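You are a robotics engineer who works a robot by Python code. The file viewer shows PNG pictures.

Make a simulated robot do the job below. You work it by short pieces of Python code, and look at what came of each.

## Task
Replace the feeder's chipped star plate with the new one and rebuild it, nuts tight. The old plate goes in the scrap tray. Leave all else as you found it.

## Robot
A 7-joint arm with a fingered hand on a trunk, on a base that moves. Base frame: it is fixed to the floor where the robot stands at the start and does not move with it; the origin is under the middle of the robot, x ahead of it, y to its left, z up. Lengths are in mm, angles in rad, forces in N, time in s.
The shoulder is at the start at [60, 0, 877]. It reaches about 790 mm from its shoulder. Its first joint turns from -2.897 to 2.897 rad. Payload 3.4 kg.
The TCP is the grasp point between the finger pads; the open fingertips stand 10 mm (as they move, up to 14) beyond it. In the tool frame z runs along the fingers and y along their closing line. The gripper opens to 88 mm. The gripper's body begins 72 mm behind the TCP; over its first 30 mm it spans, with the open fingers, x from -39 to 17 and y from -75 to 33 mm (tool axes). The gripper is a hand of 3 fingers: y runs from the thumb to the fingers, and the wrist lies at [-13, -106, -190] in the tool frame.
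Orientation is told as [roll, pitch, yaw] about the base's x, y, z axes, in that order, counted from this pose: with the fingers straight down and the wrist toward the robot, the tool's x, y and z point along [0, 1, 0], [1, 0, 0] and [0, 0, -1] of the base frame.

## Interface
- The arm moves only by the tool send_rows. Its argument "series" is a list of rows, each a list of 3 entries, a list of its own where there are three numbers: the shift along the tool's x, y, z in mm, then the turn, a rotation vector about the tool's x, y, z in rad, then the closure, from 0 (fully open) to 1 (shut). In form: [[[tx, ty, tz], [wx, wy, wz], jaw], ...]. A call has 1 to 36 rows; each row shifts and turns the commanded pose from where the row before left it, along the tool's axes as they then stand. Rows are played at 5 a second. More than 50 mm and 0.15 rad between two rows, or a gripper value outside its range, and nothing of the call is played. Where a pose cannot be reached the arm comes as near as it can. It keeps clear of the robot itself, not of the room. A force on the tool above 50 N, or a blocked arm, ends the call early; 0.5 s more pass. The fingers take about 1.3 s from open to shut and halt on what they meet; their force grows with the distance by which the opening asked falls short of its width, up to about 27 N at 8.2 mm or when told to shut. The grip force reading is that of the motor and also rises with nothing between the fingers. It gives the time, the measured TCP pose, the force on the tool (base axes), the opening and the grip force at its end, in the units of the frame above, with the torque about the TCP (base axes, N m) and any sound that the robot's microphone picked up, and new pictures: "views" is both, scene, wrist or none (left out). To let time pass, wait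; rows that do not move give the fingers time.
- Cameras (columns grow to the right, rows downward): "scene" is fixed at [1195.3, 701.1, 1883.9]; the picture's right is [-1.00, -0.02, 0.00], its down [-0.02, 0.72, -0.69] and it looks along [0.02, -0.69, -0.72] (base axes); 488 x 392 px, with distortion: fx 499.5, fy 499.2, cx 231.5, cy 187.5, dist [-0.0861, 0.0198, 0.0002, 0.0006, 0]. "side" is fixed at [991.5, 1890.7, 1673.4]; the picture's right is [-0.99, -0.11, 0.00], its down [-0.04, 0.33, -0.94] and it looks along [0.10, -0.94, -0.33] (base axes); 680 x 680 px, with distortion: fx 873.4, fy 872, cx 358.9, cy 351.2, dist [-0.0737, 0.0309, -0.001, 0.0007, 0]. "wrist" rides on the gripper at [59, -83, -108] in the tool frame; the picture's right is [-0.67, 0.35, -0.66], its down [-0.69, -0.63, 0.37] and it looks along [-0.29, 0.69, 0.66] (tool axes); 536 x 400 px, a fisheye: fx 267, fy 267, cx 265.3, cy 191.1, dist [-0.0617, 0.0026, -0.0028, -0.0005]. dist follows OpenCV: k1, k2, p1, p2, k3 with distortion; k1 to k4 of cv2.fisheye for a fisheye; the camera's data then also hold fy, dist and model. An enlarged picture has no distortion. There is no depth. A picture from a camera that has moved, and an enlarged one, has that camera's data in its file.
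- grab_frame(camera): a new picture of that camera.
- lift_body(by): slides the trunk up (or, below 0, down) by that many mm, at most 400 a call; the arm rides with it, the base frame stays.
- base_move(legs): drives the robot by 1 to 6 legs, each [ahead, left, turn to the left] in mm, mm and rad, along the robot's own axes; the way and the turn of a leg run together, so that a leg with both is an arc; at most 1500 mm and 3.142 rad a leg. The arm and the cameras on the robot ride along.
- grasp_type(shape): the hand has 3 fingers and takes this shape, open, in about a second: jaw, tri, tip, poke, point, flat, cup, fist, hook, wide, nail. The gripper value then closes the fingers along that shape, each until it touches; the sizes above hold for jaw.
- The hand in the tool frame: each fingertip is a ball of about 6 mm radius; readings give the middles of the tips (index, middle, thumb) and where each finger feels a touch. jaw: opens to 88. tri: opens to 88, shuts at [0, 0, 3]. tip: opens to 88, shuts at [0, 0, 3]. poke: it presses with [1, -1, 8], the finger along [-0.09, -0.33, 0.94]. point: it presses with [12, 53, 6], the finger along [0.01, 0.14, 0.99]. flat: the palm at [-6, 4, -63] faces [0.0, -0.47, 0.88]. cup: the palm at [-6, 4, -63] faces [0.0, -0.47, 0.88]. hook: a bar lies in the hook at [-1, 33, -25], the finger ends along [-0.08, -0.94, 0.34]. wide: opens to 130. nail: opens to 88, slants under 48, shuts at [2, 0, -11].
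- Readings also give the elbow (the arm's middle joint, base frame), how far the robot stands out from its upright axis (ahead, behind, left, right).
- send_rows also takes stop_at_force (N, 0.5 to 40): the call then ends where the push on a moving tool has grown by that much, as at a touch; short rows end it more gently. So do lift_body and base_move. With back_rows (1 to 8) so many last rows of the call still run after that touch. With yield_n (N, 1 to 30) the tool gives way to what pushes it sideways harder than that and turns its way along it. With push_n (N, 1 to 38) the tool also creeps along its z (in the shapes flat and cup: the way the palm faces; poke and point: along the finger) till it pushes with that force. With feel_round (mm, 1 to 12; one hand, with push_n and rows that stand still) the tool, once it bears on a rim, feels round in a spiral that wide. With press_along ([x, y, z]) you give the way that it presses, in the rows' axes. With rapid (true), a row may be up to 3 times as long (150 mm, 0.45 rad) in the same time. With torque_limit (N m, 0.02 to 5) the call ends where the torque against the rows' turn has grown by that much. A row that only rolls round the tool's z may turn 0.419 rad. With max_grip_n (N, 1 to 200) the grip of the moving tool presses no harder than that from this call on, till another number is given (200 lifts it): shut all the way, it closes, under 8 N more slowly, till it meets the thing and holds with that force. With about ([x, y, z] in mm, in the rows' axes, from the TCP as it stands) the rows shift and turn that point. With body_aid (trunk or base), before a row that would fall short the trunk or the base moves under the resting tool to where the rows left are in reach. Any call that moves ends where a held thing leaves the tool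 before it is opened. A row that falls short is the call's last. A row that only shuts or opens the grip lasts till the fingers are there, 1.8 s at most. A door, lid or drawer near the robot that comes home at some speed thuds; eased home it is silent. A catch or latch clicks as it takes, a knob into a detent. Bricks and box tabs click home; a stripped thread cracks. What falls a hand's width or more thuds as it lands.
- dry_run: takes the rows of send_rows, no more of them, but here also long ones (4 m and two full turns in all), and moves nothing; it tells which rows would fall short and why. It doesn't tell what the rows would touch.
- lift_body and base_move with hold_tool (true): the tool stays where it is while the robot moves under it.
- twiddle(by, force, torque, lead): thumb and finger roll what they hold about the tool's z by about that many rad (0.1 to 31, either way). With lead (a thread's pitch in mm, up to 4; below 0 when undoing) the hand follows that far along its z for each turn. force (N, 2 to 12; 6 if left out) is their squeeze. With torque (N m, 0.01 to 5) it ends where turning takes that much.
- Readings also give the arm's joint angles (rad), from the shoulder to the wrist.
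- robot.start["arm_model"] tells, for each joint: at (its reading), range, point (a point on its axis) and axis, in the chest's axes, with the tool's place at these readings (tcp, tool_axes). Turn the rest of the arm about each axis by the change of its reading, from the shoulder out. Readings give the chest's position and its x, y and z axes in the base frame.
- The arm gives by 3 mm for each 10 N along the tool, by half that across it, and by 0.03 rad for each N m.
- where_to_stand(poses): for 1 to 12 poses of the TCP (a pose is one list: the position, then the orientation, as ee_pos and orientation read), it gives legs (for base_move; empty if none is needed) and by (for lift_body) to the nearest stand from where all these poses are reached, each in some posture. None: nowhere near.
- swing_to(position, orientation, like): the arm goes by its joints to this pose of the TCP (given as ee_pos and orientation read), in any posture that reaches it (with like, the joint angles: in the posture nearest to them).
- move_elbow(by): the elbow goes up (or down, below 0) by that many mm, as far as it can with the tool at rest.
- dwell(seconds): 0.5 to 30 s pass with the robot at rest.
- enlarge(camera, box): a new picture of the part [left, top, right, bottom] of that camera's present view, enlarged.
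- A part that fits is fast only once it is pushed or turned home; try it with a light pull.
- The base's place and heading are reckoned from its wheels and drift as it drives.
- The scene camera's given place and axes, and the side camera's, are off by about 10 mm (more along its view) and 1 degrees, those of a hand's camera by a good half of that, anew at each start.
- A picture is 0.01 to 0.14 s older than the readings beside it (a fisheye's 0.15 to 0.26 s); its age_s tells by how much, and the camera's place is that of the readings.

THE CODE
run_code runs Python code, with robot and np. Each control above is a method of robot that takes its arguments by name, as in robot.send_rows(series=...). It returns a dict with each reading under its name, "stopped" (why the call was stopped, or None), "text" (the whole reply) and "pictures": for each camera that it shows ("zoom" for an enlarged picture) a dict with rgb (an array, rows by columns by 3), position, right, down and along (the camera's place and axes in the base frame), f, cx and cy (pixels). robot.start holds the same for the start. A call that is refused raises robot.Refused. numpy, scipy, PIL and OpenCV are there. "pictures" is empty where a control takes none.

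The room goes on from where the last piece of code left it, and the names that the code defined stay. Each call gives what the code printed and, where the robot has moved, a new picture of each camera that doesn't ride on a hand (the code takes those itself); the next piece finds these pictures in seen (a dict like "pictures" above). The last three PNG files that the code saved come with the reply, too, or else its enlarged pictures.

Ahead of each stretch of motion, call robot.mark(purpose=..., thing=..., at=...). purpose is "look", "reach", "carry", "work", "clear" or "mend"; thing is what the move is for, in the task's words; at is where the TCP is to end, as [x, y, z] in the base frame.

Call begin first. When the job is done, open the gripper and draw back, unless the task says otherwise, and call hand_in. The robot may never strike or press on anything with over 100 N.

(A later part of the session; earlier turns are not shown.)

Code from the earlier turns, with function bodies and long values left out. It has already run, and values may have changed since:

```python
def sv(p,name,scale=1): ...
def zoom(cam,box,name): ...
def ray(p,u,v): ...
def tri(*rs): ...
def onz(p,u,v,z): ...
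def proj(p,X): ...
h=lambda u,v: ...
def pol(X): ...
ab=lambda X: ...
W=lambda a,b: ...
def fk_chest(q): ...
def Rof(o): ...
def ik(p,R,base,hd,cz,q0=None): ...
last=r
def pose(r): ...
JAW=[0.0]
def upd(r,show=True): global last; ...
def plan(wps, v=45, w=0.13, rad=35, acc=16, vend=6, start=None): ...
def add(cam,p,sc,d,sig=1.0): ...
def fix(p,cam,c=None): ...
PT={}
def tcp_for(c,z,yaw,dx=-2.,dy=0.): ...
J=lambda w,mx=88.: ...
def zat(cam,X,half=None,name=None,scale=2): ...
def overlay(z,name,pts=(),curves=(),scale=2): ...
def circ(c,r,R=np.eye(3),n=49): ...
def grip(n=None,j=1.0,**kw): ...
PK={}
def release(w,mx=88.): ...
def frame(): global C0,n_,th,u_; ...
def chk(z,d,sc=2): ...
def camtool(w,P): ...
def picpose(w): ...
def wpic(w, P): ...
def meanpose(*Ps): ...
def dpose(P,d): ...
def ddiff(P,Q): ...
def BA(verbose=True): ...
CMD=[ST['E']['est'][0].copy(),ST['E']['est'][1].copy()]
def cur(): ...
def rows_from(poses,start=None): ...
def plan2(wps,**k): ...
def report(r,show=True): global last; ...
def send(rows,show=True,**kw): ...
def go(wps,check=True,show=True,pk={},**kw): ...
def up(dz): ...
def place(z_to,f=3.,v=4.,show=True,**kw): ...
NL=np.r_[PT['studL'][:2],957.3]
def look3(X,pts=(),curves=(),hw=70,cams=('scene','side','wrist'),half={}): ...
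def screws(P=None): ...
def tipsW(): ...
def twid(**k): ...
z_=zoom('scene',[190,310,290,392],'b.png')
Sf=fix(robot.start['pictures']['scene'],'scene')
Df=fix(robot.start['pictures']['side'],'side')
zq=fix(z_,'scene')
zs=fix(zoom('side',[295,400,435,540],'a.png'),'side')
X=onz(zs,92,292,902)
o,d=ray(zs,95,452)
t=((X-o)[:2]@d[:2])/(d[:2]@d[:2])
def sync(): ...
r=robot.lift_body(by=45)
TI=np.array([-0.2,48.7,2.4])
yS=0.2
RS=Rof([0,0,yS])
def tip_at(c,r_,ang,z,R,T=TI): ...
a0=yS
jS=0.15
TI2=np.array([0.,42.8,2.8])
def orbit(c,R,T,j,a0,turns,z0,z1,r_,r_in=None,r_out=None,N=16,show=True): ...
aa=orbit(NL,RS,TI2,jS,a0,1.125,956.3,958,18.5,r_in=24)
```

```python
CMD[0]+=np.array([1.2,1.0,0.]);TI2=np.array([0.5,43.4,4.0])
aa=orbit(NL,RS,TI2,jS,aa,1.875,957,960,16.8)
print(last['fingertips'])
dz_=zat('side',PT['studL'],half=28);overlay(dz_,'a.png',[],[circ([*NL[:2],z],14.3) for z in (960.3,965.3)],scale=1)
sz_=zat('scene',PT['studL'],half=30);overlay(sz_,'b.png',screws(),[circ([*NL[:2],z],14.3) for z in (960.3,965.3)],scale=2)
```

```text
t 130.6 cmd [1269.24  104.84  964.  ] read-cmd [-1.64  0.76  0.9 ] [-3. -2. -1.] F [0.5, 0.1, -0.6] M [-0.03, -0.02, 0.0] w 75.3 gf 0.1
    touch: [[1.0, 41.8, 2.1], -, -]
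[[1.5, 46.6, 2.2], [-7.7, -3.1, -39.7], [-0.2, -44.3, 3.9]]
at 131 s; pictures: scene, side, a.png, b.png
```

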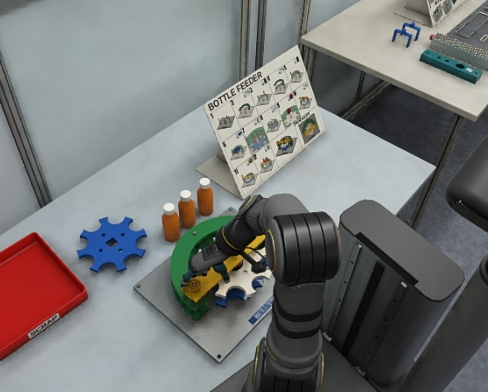

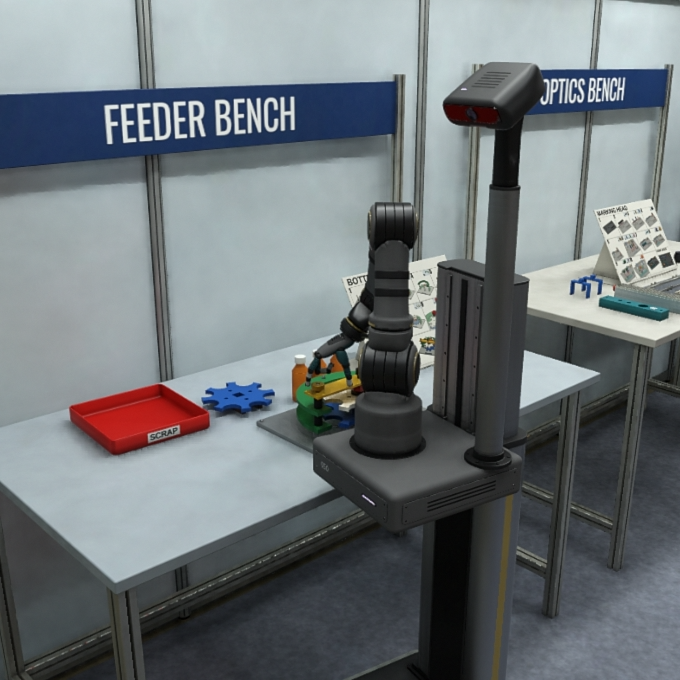

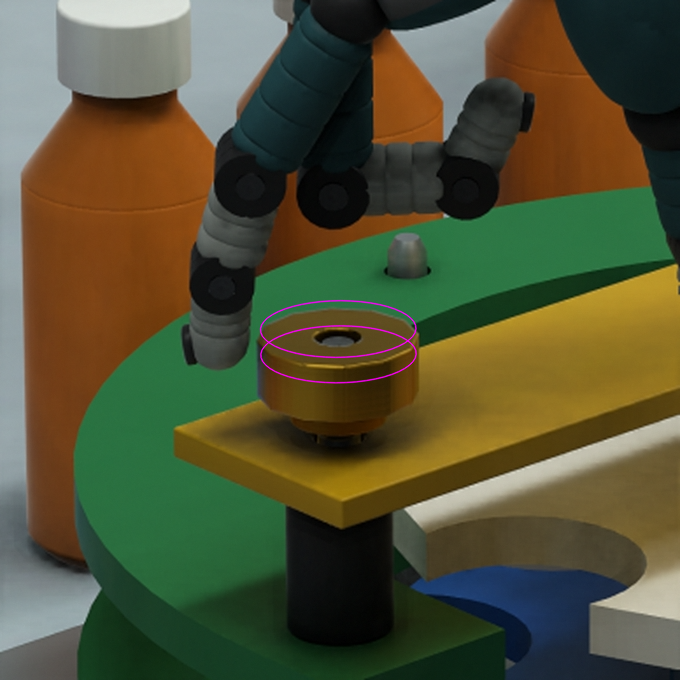

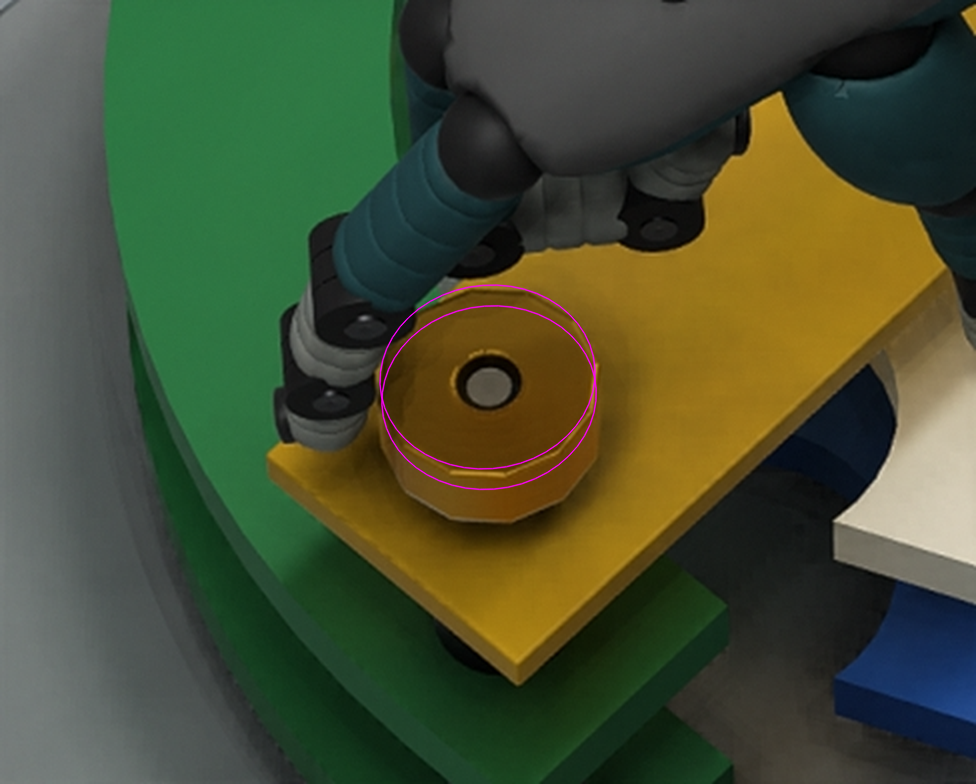

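```python
aa=orbit(NL,RS,TI2,jS,aa,2,957.5,960,14.3)
print(last['fingertips'])
dz_=zat('side',PT['studL'],half=28);overlay(dz_,'a.png',[],[circ([*NL[:2],z],14.3) for z in (960.3,965.3)],scale=1)
```

```text
t 137.6 cmd [1266.79  104.34  964.  ] read-cmd [0.01 1.06 1.5 ] [-3. -3. -1.] F [4.4, -1.2, 0.9] M [0.01, -0.06, -0.02] w 76.9 gf 0.0
    touch: [[-0.9, 41.8, 0.0], -, -]
[[-0.9, 46.4, 2.8], [-7.7, -3.1, -39.7], [-0.2, -44.3, 3.9]]
at 138 s; pictures: scene, side, a.png
```

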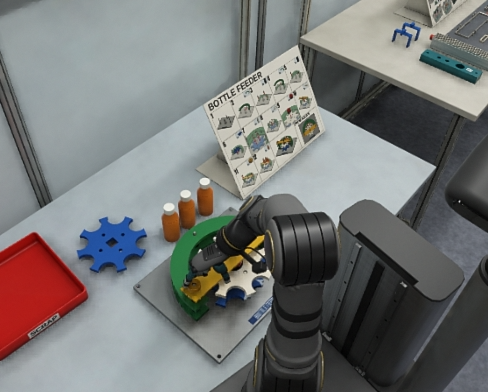

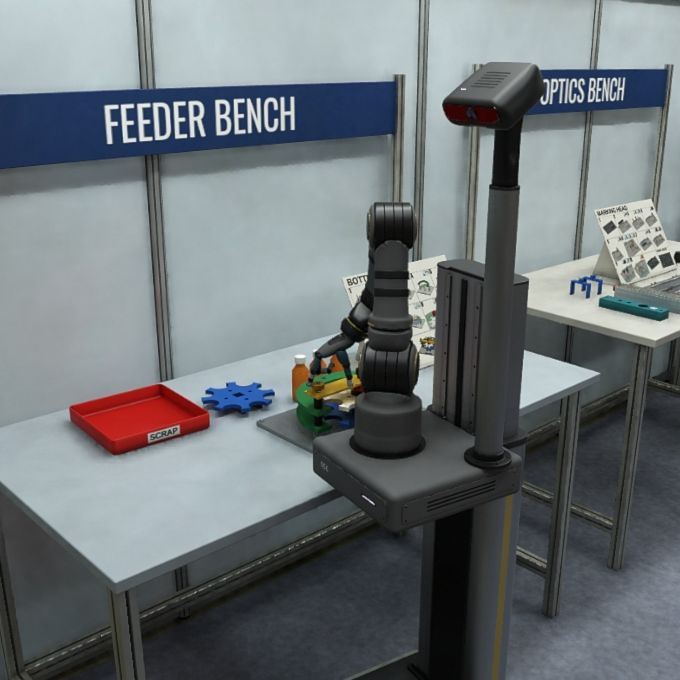

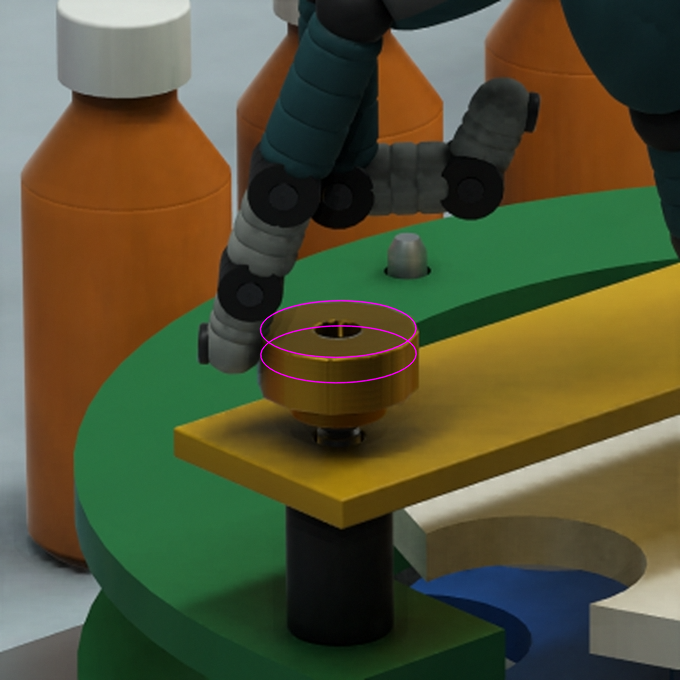

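```python
go([(np.r_[NL[:2],961.8],yS,J(44))],pk=dict(v=14),show=False)
grip(9)
G_nL=cur()
r=place(985,f=4,v=3)
L=look3(up(-10),tipsW()+screws()+[PT['studL']])
```

```text
t 140.7 cmd [1295.21  110.61  961.8 ] read-cmd [ 0.29  0.79 -0.2 ] [-3. -2.  1.] F [-0.3, 0.2, -0.5] M [-0.02, 0.01, -0.01] w 24.4 gf 5.0
    mean force: [-0.02, 0.38, 0.14] | touch: [[-1.0, 13.3, 3.0], -, [0.5, -16.2, 2.0]]
   tips [[0.2, 16.8, 2.2], [-7.6, -3.1, -44.4], [-0.2, -21.5, 2.9]]
t 141.8 cmd [1295.21  110.61  963.61] read-cmd [-0.71  1.19 -0.01] [-3. -2. -1.] F [-1.6, -0.2, 0.6] M [0.05, 0.02, 0.01] w 25.6 gf 7.0
    touch: [[0.3, 13.1, 2.0], -, [0.4, -16.4, 2.0]] | stopped in row 3: the force on the tool changed by as much as was asked; the commanded pose now lies on the row's line, as far along as the tool got
at 142 s; pictures: scene, side, a.png, b.png, c.png
```

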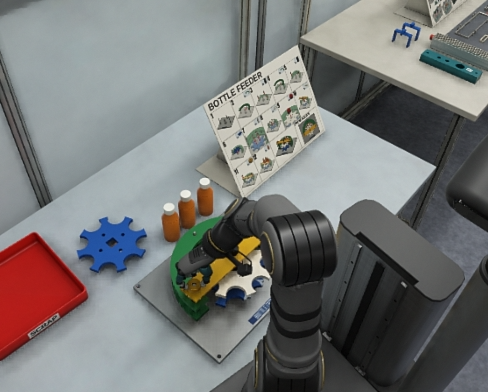

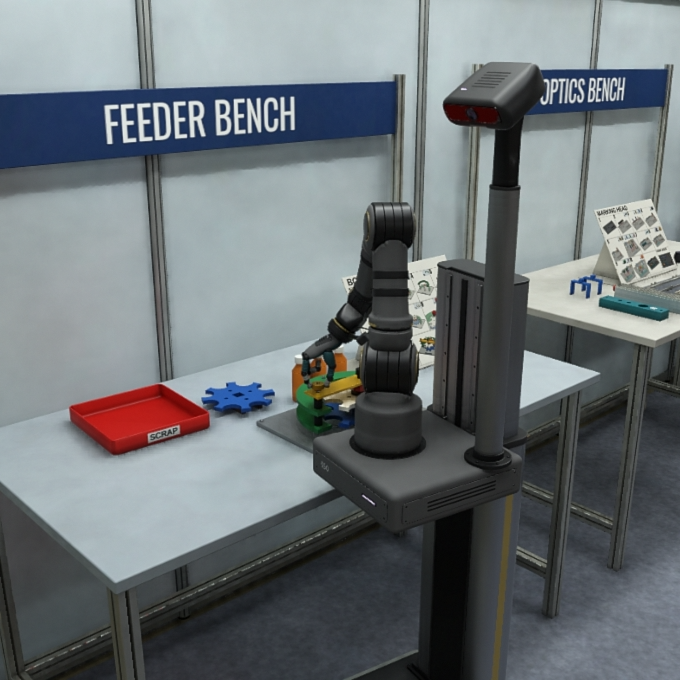

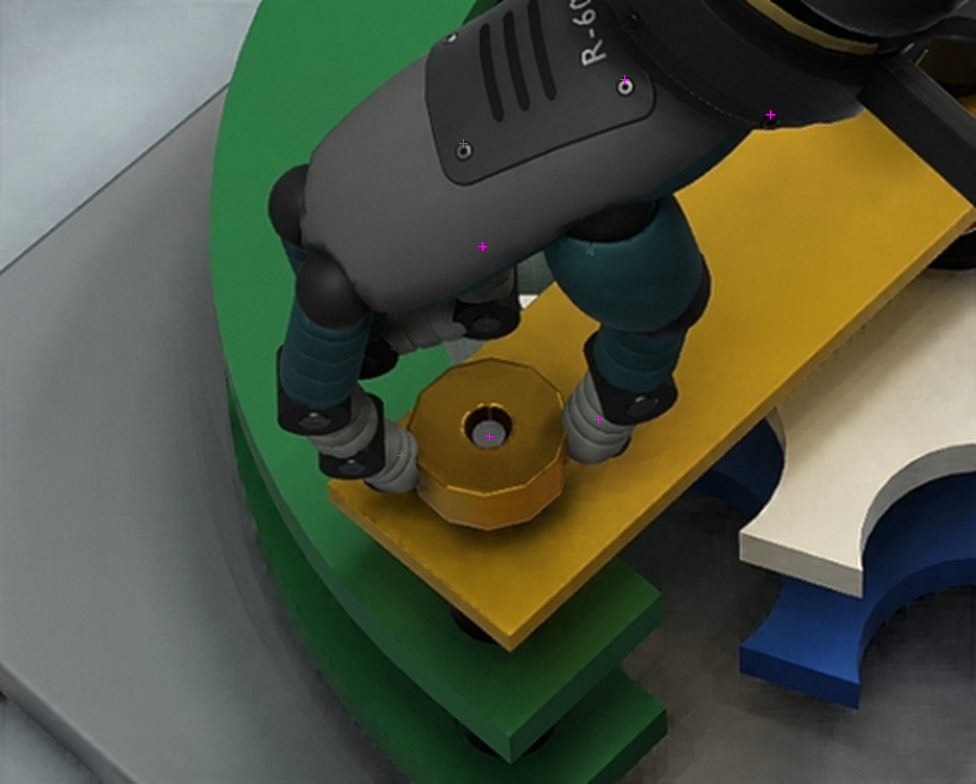

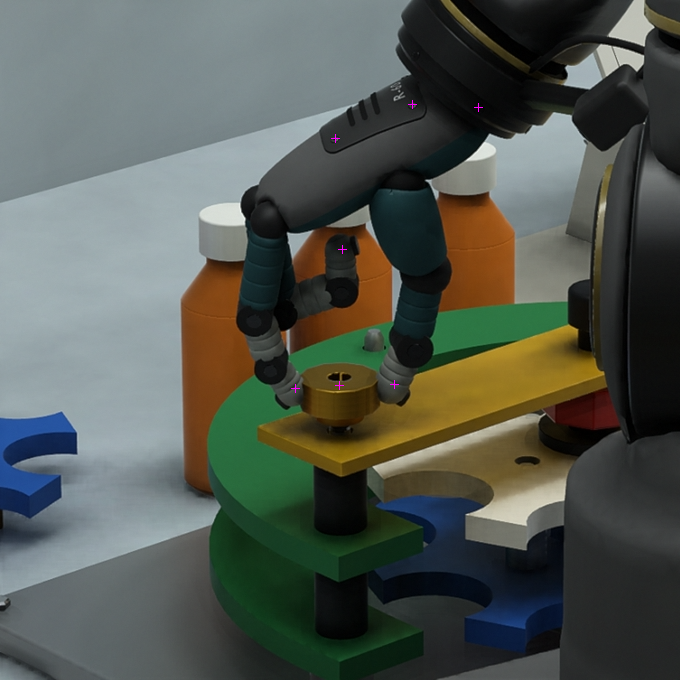

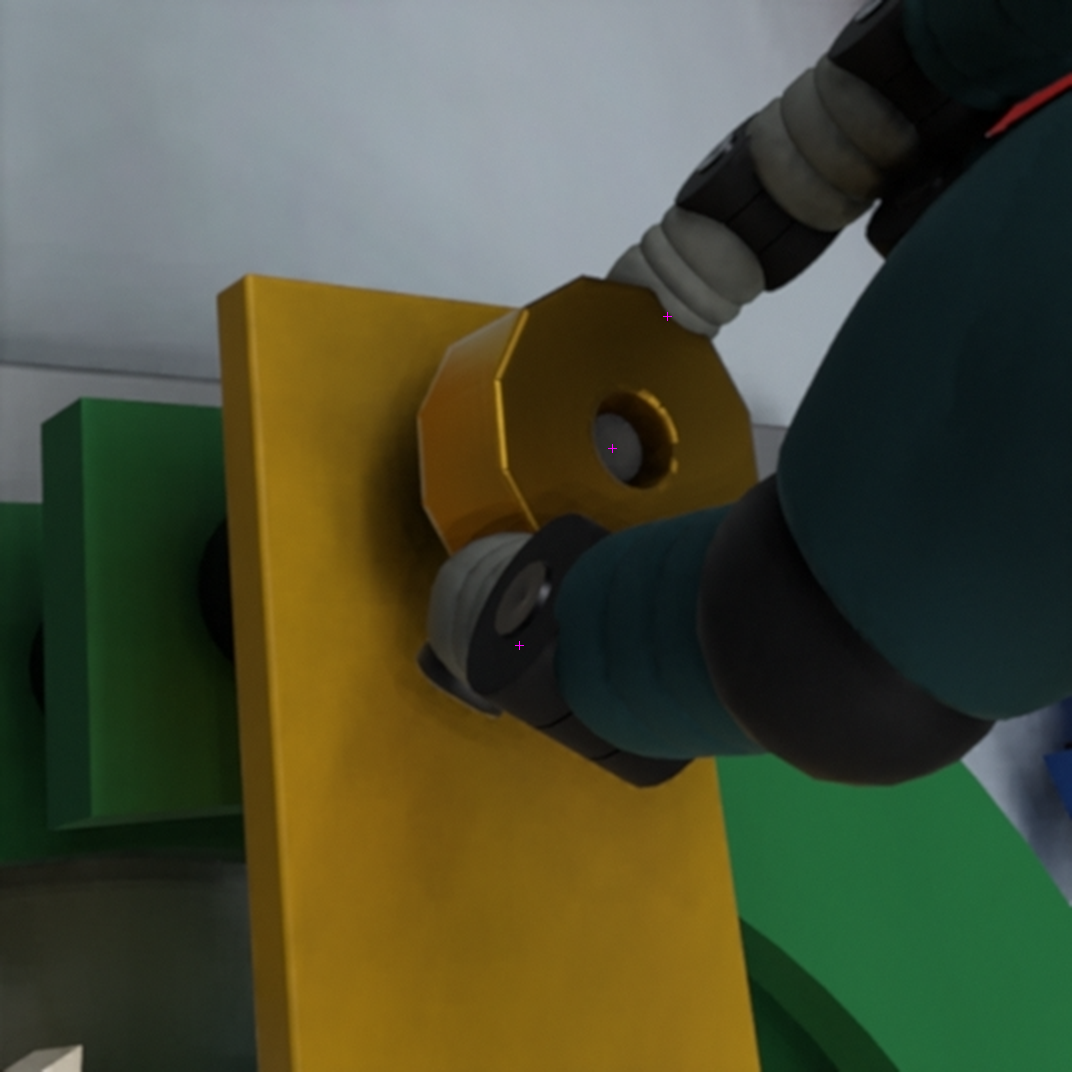

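```python
release(44)
TI2=np.array([0.5,43.4,4.0]);rc=9.8
zt0=965.3+6
go([(up(14),yS,J(55)),(tip_at(NL,rc,a0,zt0+5,RS,TI2),yS,jS)],pk=dict(v=20,rad=8),show=False)
place(CMD[0][2]-10,f=2,v=2)
def crank(c,R,T,j,a0,turns,r_,N=10,push=4,show=True):
    n=int(round(abs(turns)*N));p,_=cur();z=(p+R@T)[2]
    ps=[(tip_at(c,r_,a0+np.sign(turns)*2*np.pi*i/N,z,R,T),R,j) for i in range(1,n+1)]
    send(rows_from(ps),show,push_n=push);return a0+np.sign(turns)*2*np.pi*n/N
aa=crank(NL,RS,TI2,jS,a0,2,rc,N=12)
print(last['fingertips'])
dz_=zat('side',PT['studL'],half=28);overlay(dz_,'a.png',[],[circ([*NL[:2],z],14.3) for z in (965.3,970.3)],scale=1)
sz_=zat('scene',PT['studL'],half=30);overlay(sz_,'b.png',screws(),[],scale=2)
```

```text
t 146.0 cmd [1262.38  103.45  972.6 ] read-cmd [-0.78 -0.05  0.  ] [-3. -3. -1.] F [-0.6, 0.0, 1.2] M [-0.03, -0.02, -0.01] w 74.9 gf 0.1
    touch: [[-0.3, 43.7, 8.0], -, -] | stopped in row 5: the force on the tool changed by as much as was asked; the commanded pose now lies on the row's line, as far along as the tool got
t 151.4 cmd [1262.38  103.45  973.  ] read-cmd [-0.58 -0.05  0.  ] [-3. -2.  1.] F [-0.5, -0.2, 0.3] M [-0.03, 0.0, -0.02] w 75.5 gf 0.0
[[-2.4, 45.4, 3.0], [-7.1, -3.4, -40.0], [-0.3, -44.8, 2.9]]
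at 151 s; pictures: scene, side, a.png, b.png
```

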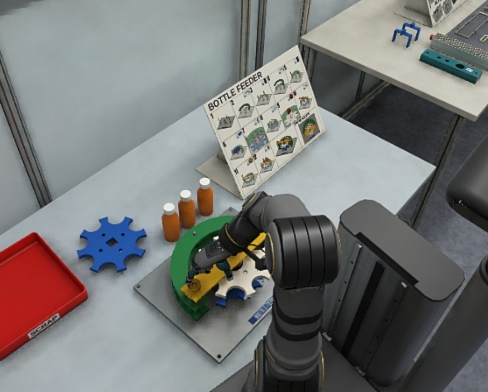

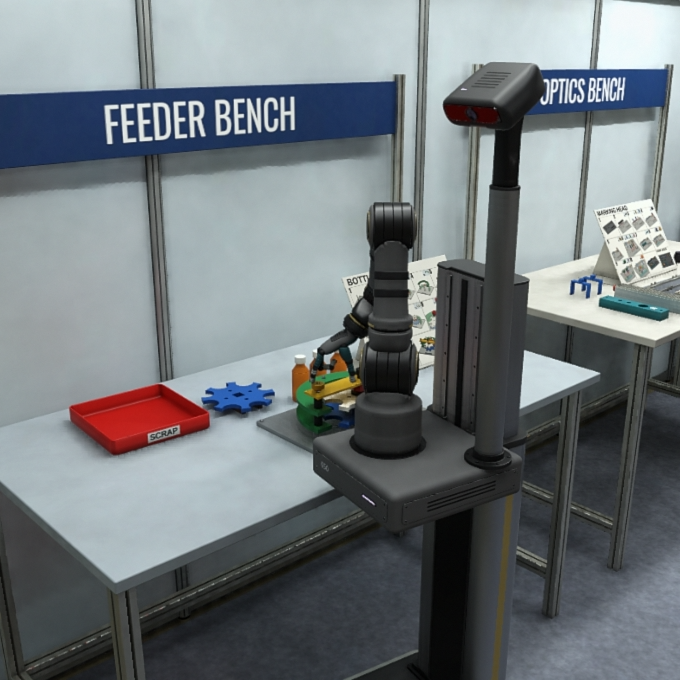

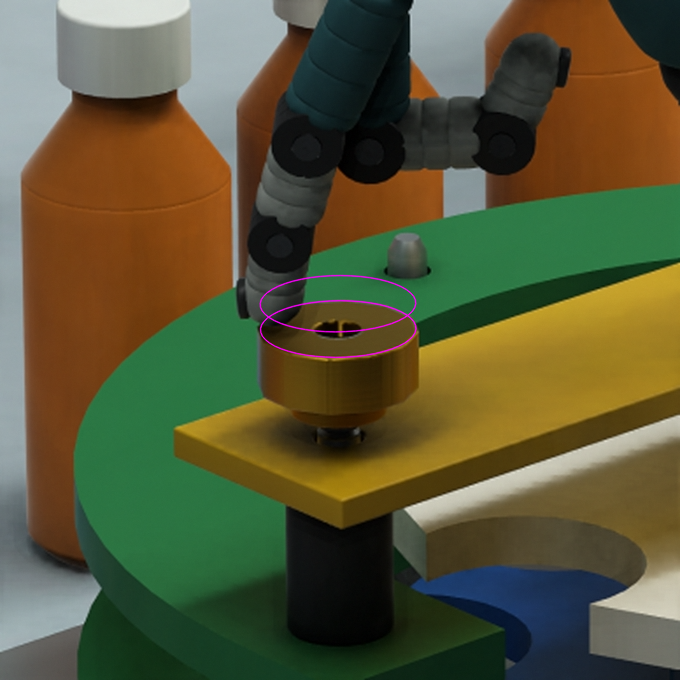

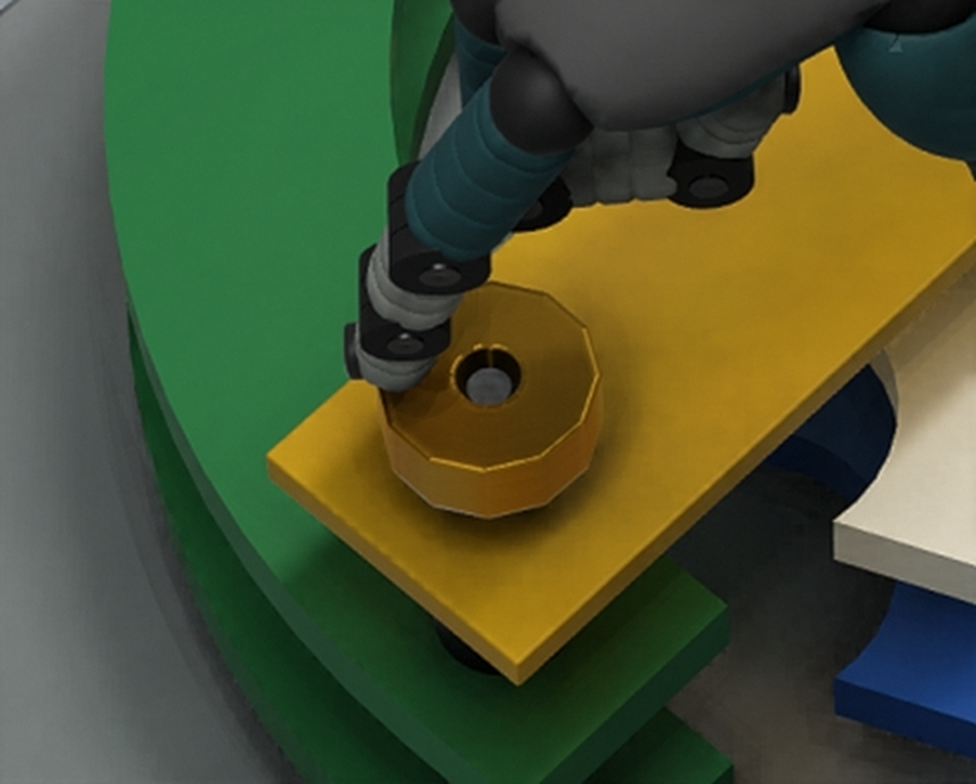

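```python
def yawrows(y0,y1,dz,j,step=0.26):
    n=int(np.ceil(abs(y1-y0)/step));s=np.linspace(0,1,n+2);s=(3*s**2-2*s**3)*.5+s*.5
    return [[[0,0,float(-dz*d)],[0,0,float(-(y1-y0)*d)],j] for d in np.diff(s)]
base_rows=rows_from(plan2([(np.r_[NL[:2],975],-0.1,J(48)),(np.r_[NL[:2],962.3],-0.45,J(42))],v=20,rad=6))
for y1 in (1.2,1.6,2.0,2.4):
    print(y1,robot.dry_run(series=base_rows+yawrows(-0.45,y1,1,1.))['text'].split('\n')[0:3])
print(len(base_rows))
```

```text
1.2 ['every row is in reach', 'fingertips at the last pose, as now bent (base frame): [[1313.0, 152.0, 960.0], [1300.0, 105.0, 1003.0], [1279.0, 70.0, 960.0]]']
1.6 ['every row is in reach', 'fingertips at the last pose, as now bent (base frame): [[1296.0, 156.0, 960.0], [1302.0, 108.0, 1003.0], [1296.0, 67.0, 960.0]]']
2.0 ['every row is in reach', 'fingertips at the last pose, as now bent (base frame): [[1278.0, 153.0, 960.0], [1303.0, 111.0, 1003.0], [1313.0, 71.0, 961.0]]']
2.4 ['every row is in reach', 'fingertips at the last pose, as now bent (base frame): [[1263.0, 143.0, 961.0], [1302.0, 114.0, 1004.0], [1327.0, 81.0, 961.0]]']
6
at 151 s; pictures: scene, side
```

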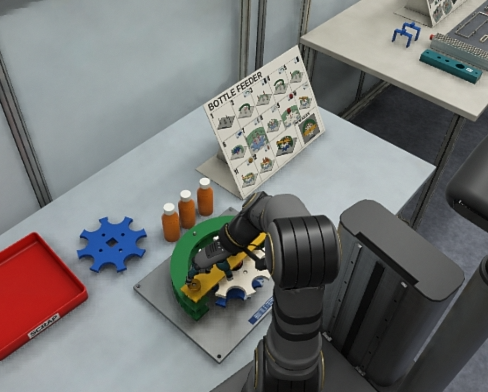

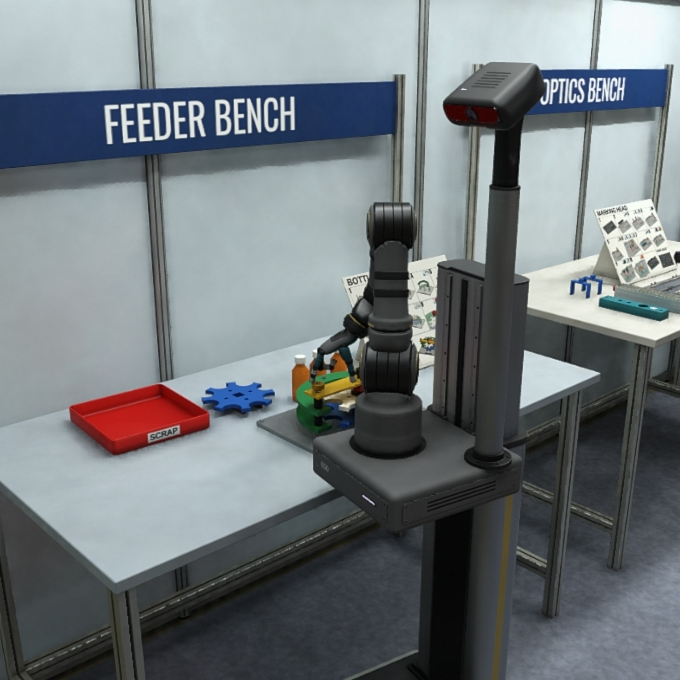

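```python
go([(np.r_[NL[:2],975],0.,J(50)),(np.r_[NL[:2],962.0],-0.2,J(42))],pk=dict(v=20,rad=6),show=False)
grip(12,J(16))
try:
    r=send(yawrows(-0.2,2.2,1.8,J(16),step=.22))
except robot.Refused as e: print('refused',e)
print(last['joint angles'],last['trunk travel left (down, up)'])
dz_=zat('side',PT['studL'],half=28);overlay(dz_,'a.png',[],[circ([*NL[:2],z],14.3) for z in (965.3,970.3)],scale=1)
sz_=zat('scene',PT['studL'],half=30);overlay(sz_,'b.png',screws(),[],scale=2)
```

```text
t 154.2 cmd [1295.21  110.61  962.  ] read-cmd [ 0.69 -0.11 -0.3 ] [ 4. -3.  2.] F [-0.7, 0.0, 0.4] M [0.02, -0.03, 0.04] w 24.8 gf 12.1
    mean force: [0.47, 0.06, -0.05] | touch: [[-0.3, 14.7, 3.7], -, [0.6, -14.0, 2.1]]
   tips [[0.6, 16.8, 2.8], [-7.2, -2.8, -44.1], [-0.9, -18.3, 1.8]]
t 157.2 cmd [1295.21  110.61  963.8 ] read-cmd [-0.71  0.09  0.7 ] [ 4. -3.  3.] F [-1.7, 0.7, -1.0] M [-0.03, 0.02, -0.03] w 23.8 gf 11.8
    touch: [[0.1, 14.0, 2.9], -, [-1.3, -14.3, 2.4]]
[1.911, 0.48, 0.374, 1.798, -0.099, 1.543, -2.997] [-577.0, 13.0]
at 157 s; pictures: scene, side, a.png, b.png
```

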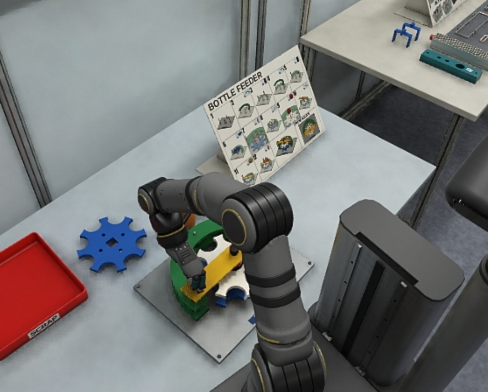

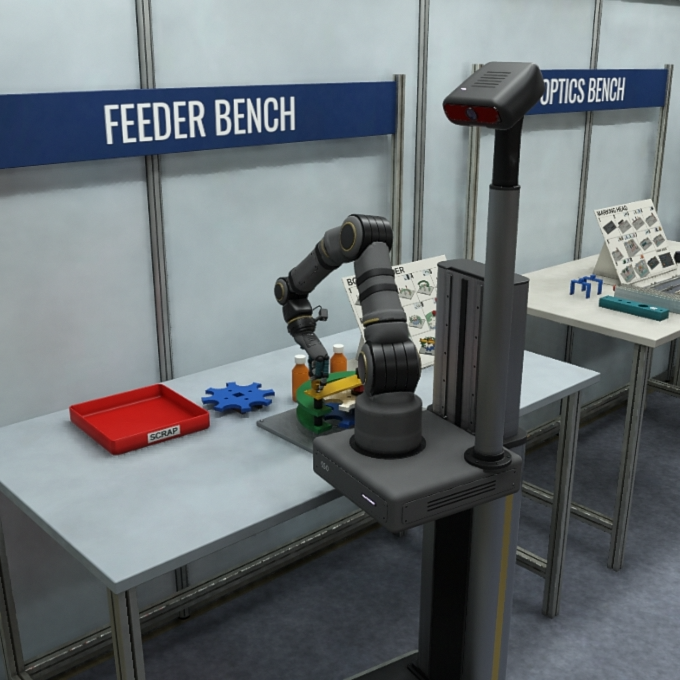

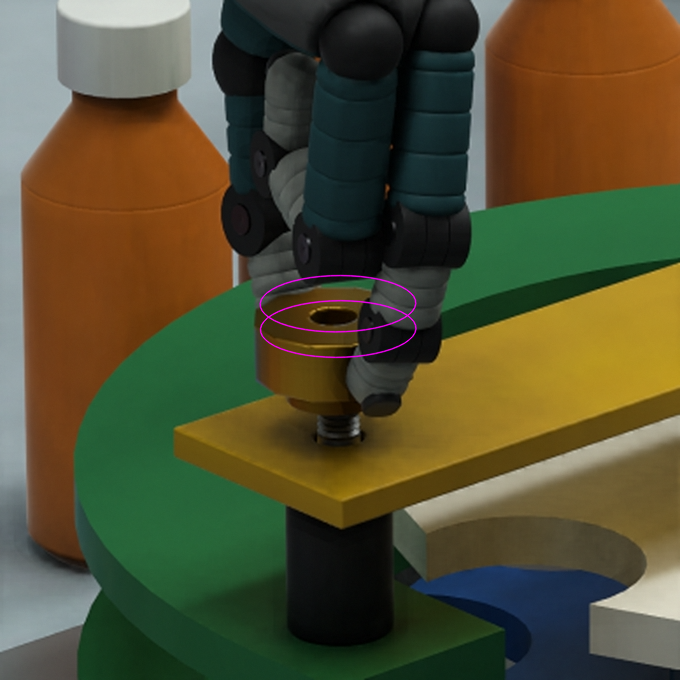

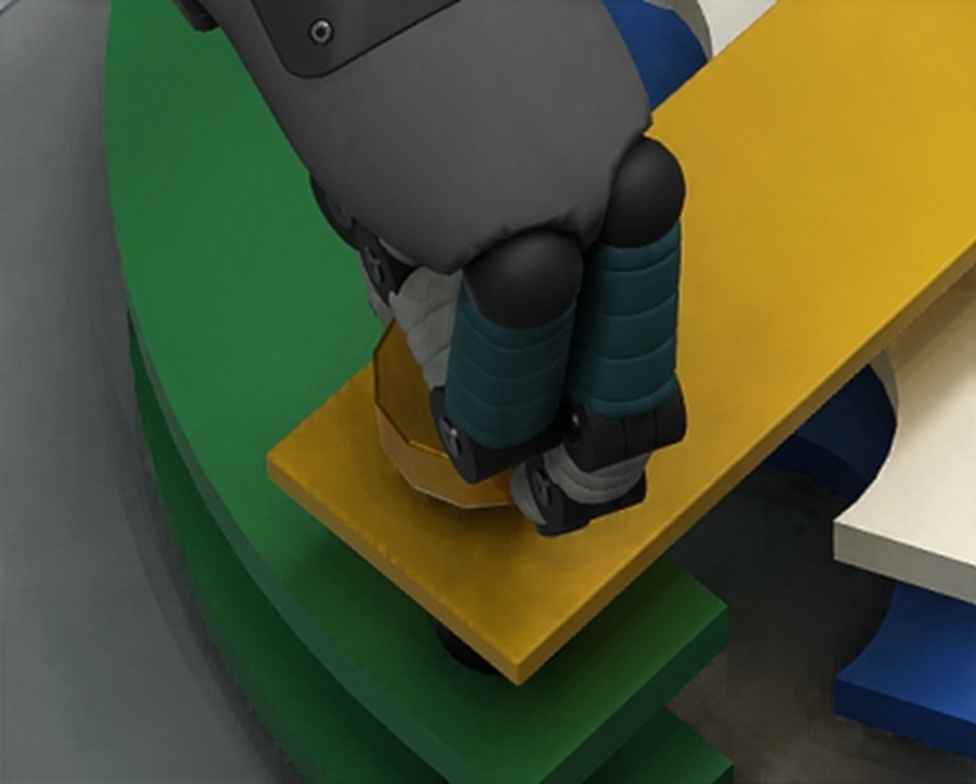

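```python
robot.mark(purpose="carry",thing="left brass nut",at=[*W(215,170),836])
r=place(984,f=5,v=5)
L=look3(up(-5),tipsW()+screws(),hw=50)
```

```text
t 158.6 cmd [1295.21  110.61  984.  ] read-cmd [-0.01 -0.81 -0.7 ] [ 2. -6.  2.] F [-0.3, 0.6, -0.2] M [0.0, -0.02, 0.03] w 23.7 gf 12.3
    touch: [[0.3, 14.7, 3.6], -, [-1.9, -14.5, 1.7]]
at 159 s; pictures: scene, side, a.png, b.png, c.png
```

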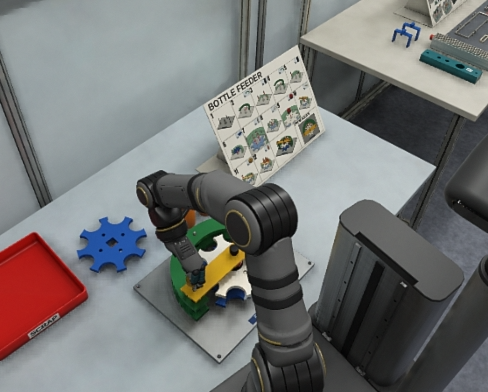

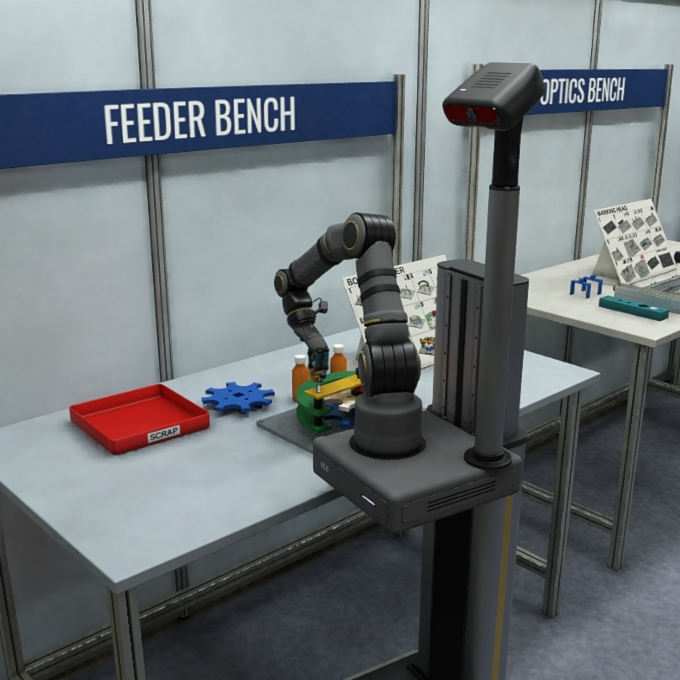

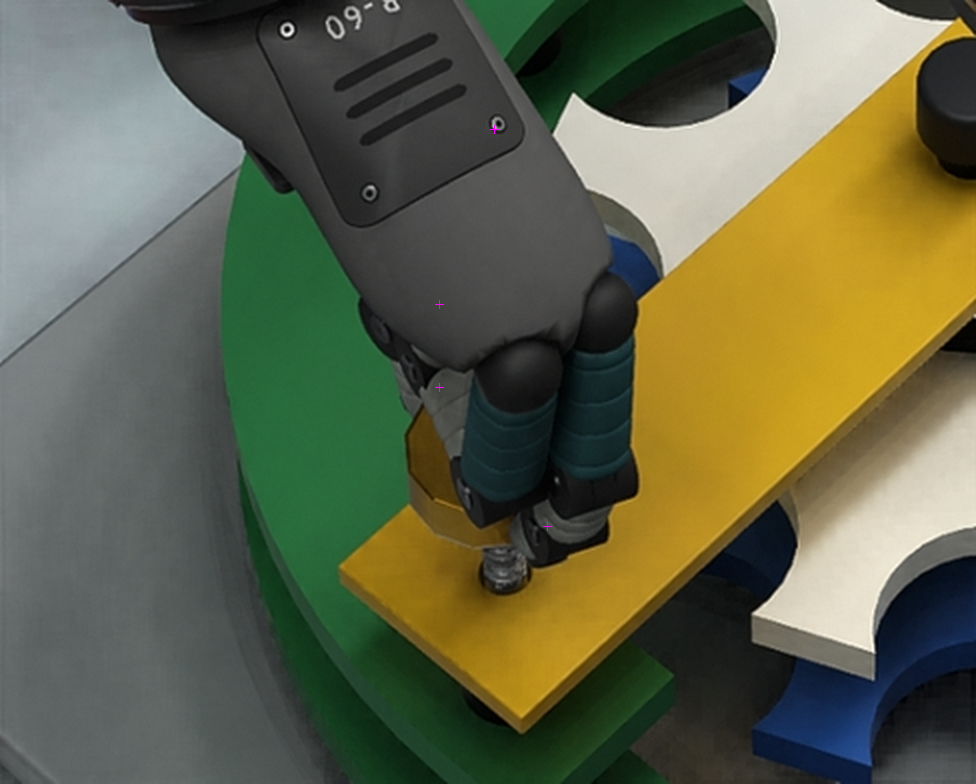

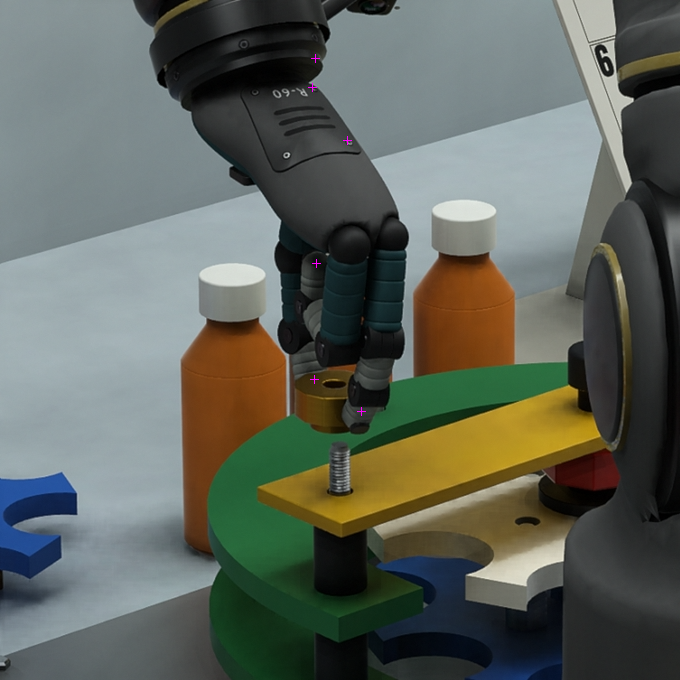

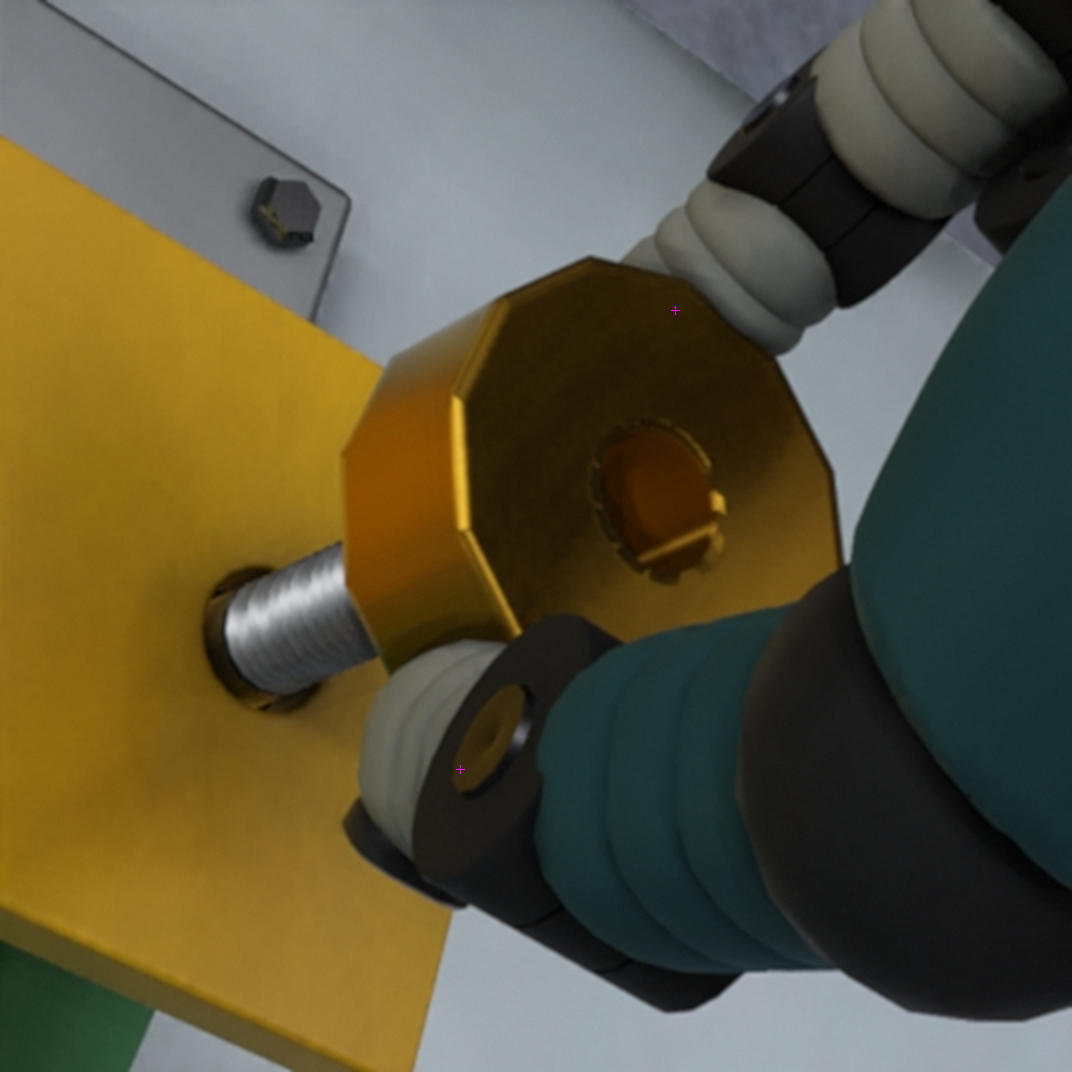

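```python
def toolpt(z,uv,zt,sc=2):
    # point seen in a wrist picture, in the tool frame, at tool height zt
    q=fix(wpic(z,(np.zeros(3),np.eye(3))),'wrist');o,d=ray(q,(uv[0]+.5)/sc-.5,(uv[1]+.5)/sc-.5);return o+d*(zt-o[2])/d[2]
print('nut top centre in tool',toolpt(L['wrist'],(655,497),-3.3))
yP=-0.55
Pk=np.r_[W(228,160),834.5]
go([(up(14),None),([Pk[0],Pk[1],985],yP+.35),(Pk+[0,0,60],yP),(Pk+[0,0,7],yP)],pk=dict(w=.148,rad=40))
place(828,f=2,v=2)
PK['nL']=cur()
L=look3(up(-5),tipsW()+screws(),hw=50)
```

```text
nut top centre in tool [-1.01  0.17 -3.3 ]
t 163.6 cmd [1480.82   83.25  841.5 ] read-cmd [1.98 1.35 1.1 ] [ 4. -0.  7.] F [-0.1, 0.1, -1.4] M [0.02, -0.01, 0.01] w 23.8 gf 12.0
    touch: [[0.4, 14.3, 2.1], -, [0.4, -14.0, 1.9]]
t 165.5 cmd [1480.82   83.25  833.88] read-cmd [ 0.08 -0.05  0.02] [ 5.  0. -0.] F [0.0, 0.0, -1.0] M [0.0, 0.0, -0.01] w 24.1 gf 12.2
    touch: [[0.1, 12.5, 2.3], -, [0.3, -14.2, 1.5]] | stopped in row 7: the force on the tool changed by as much as was asked; the commanded pose now lies on the row's line, as far along as the tool got
at 165 s; pictures: scene, side, a.png, b.png, c.png
```

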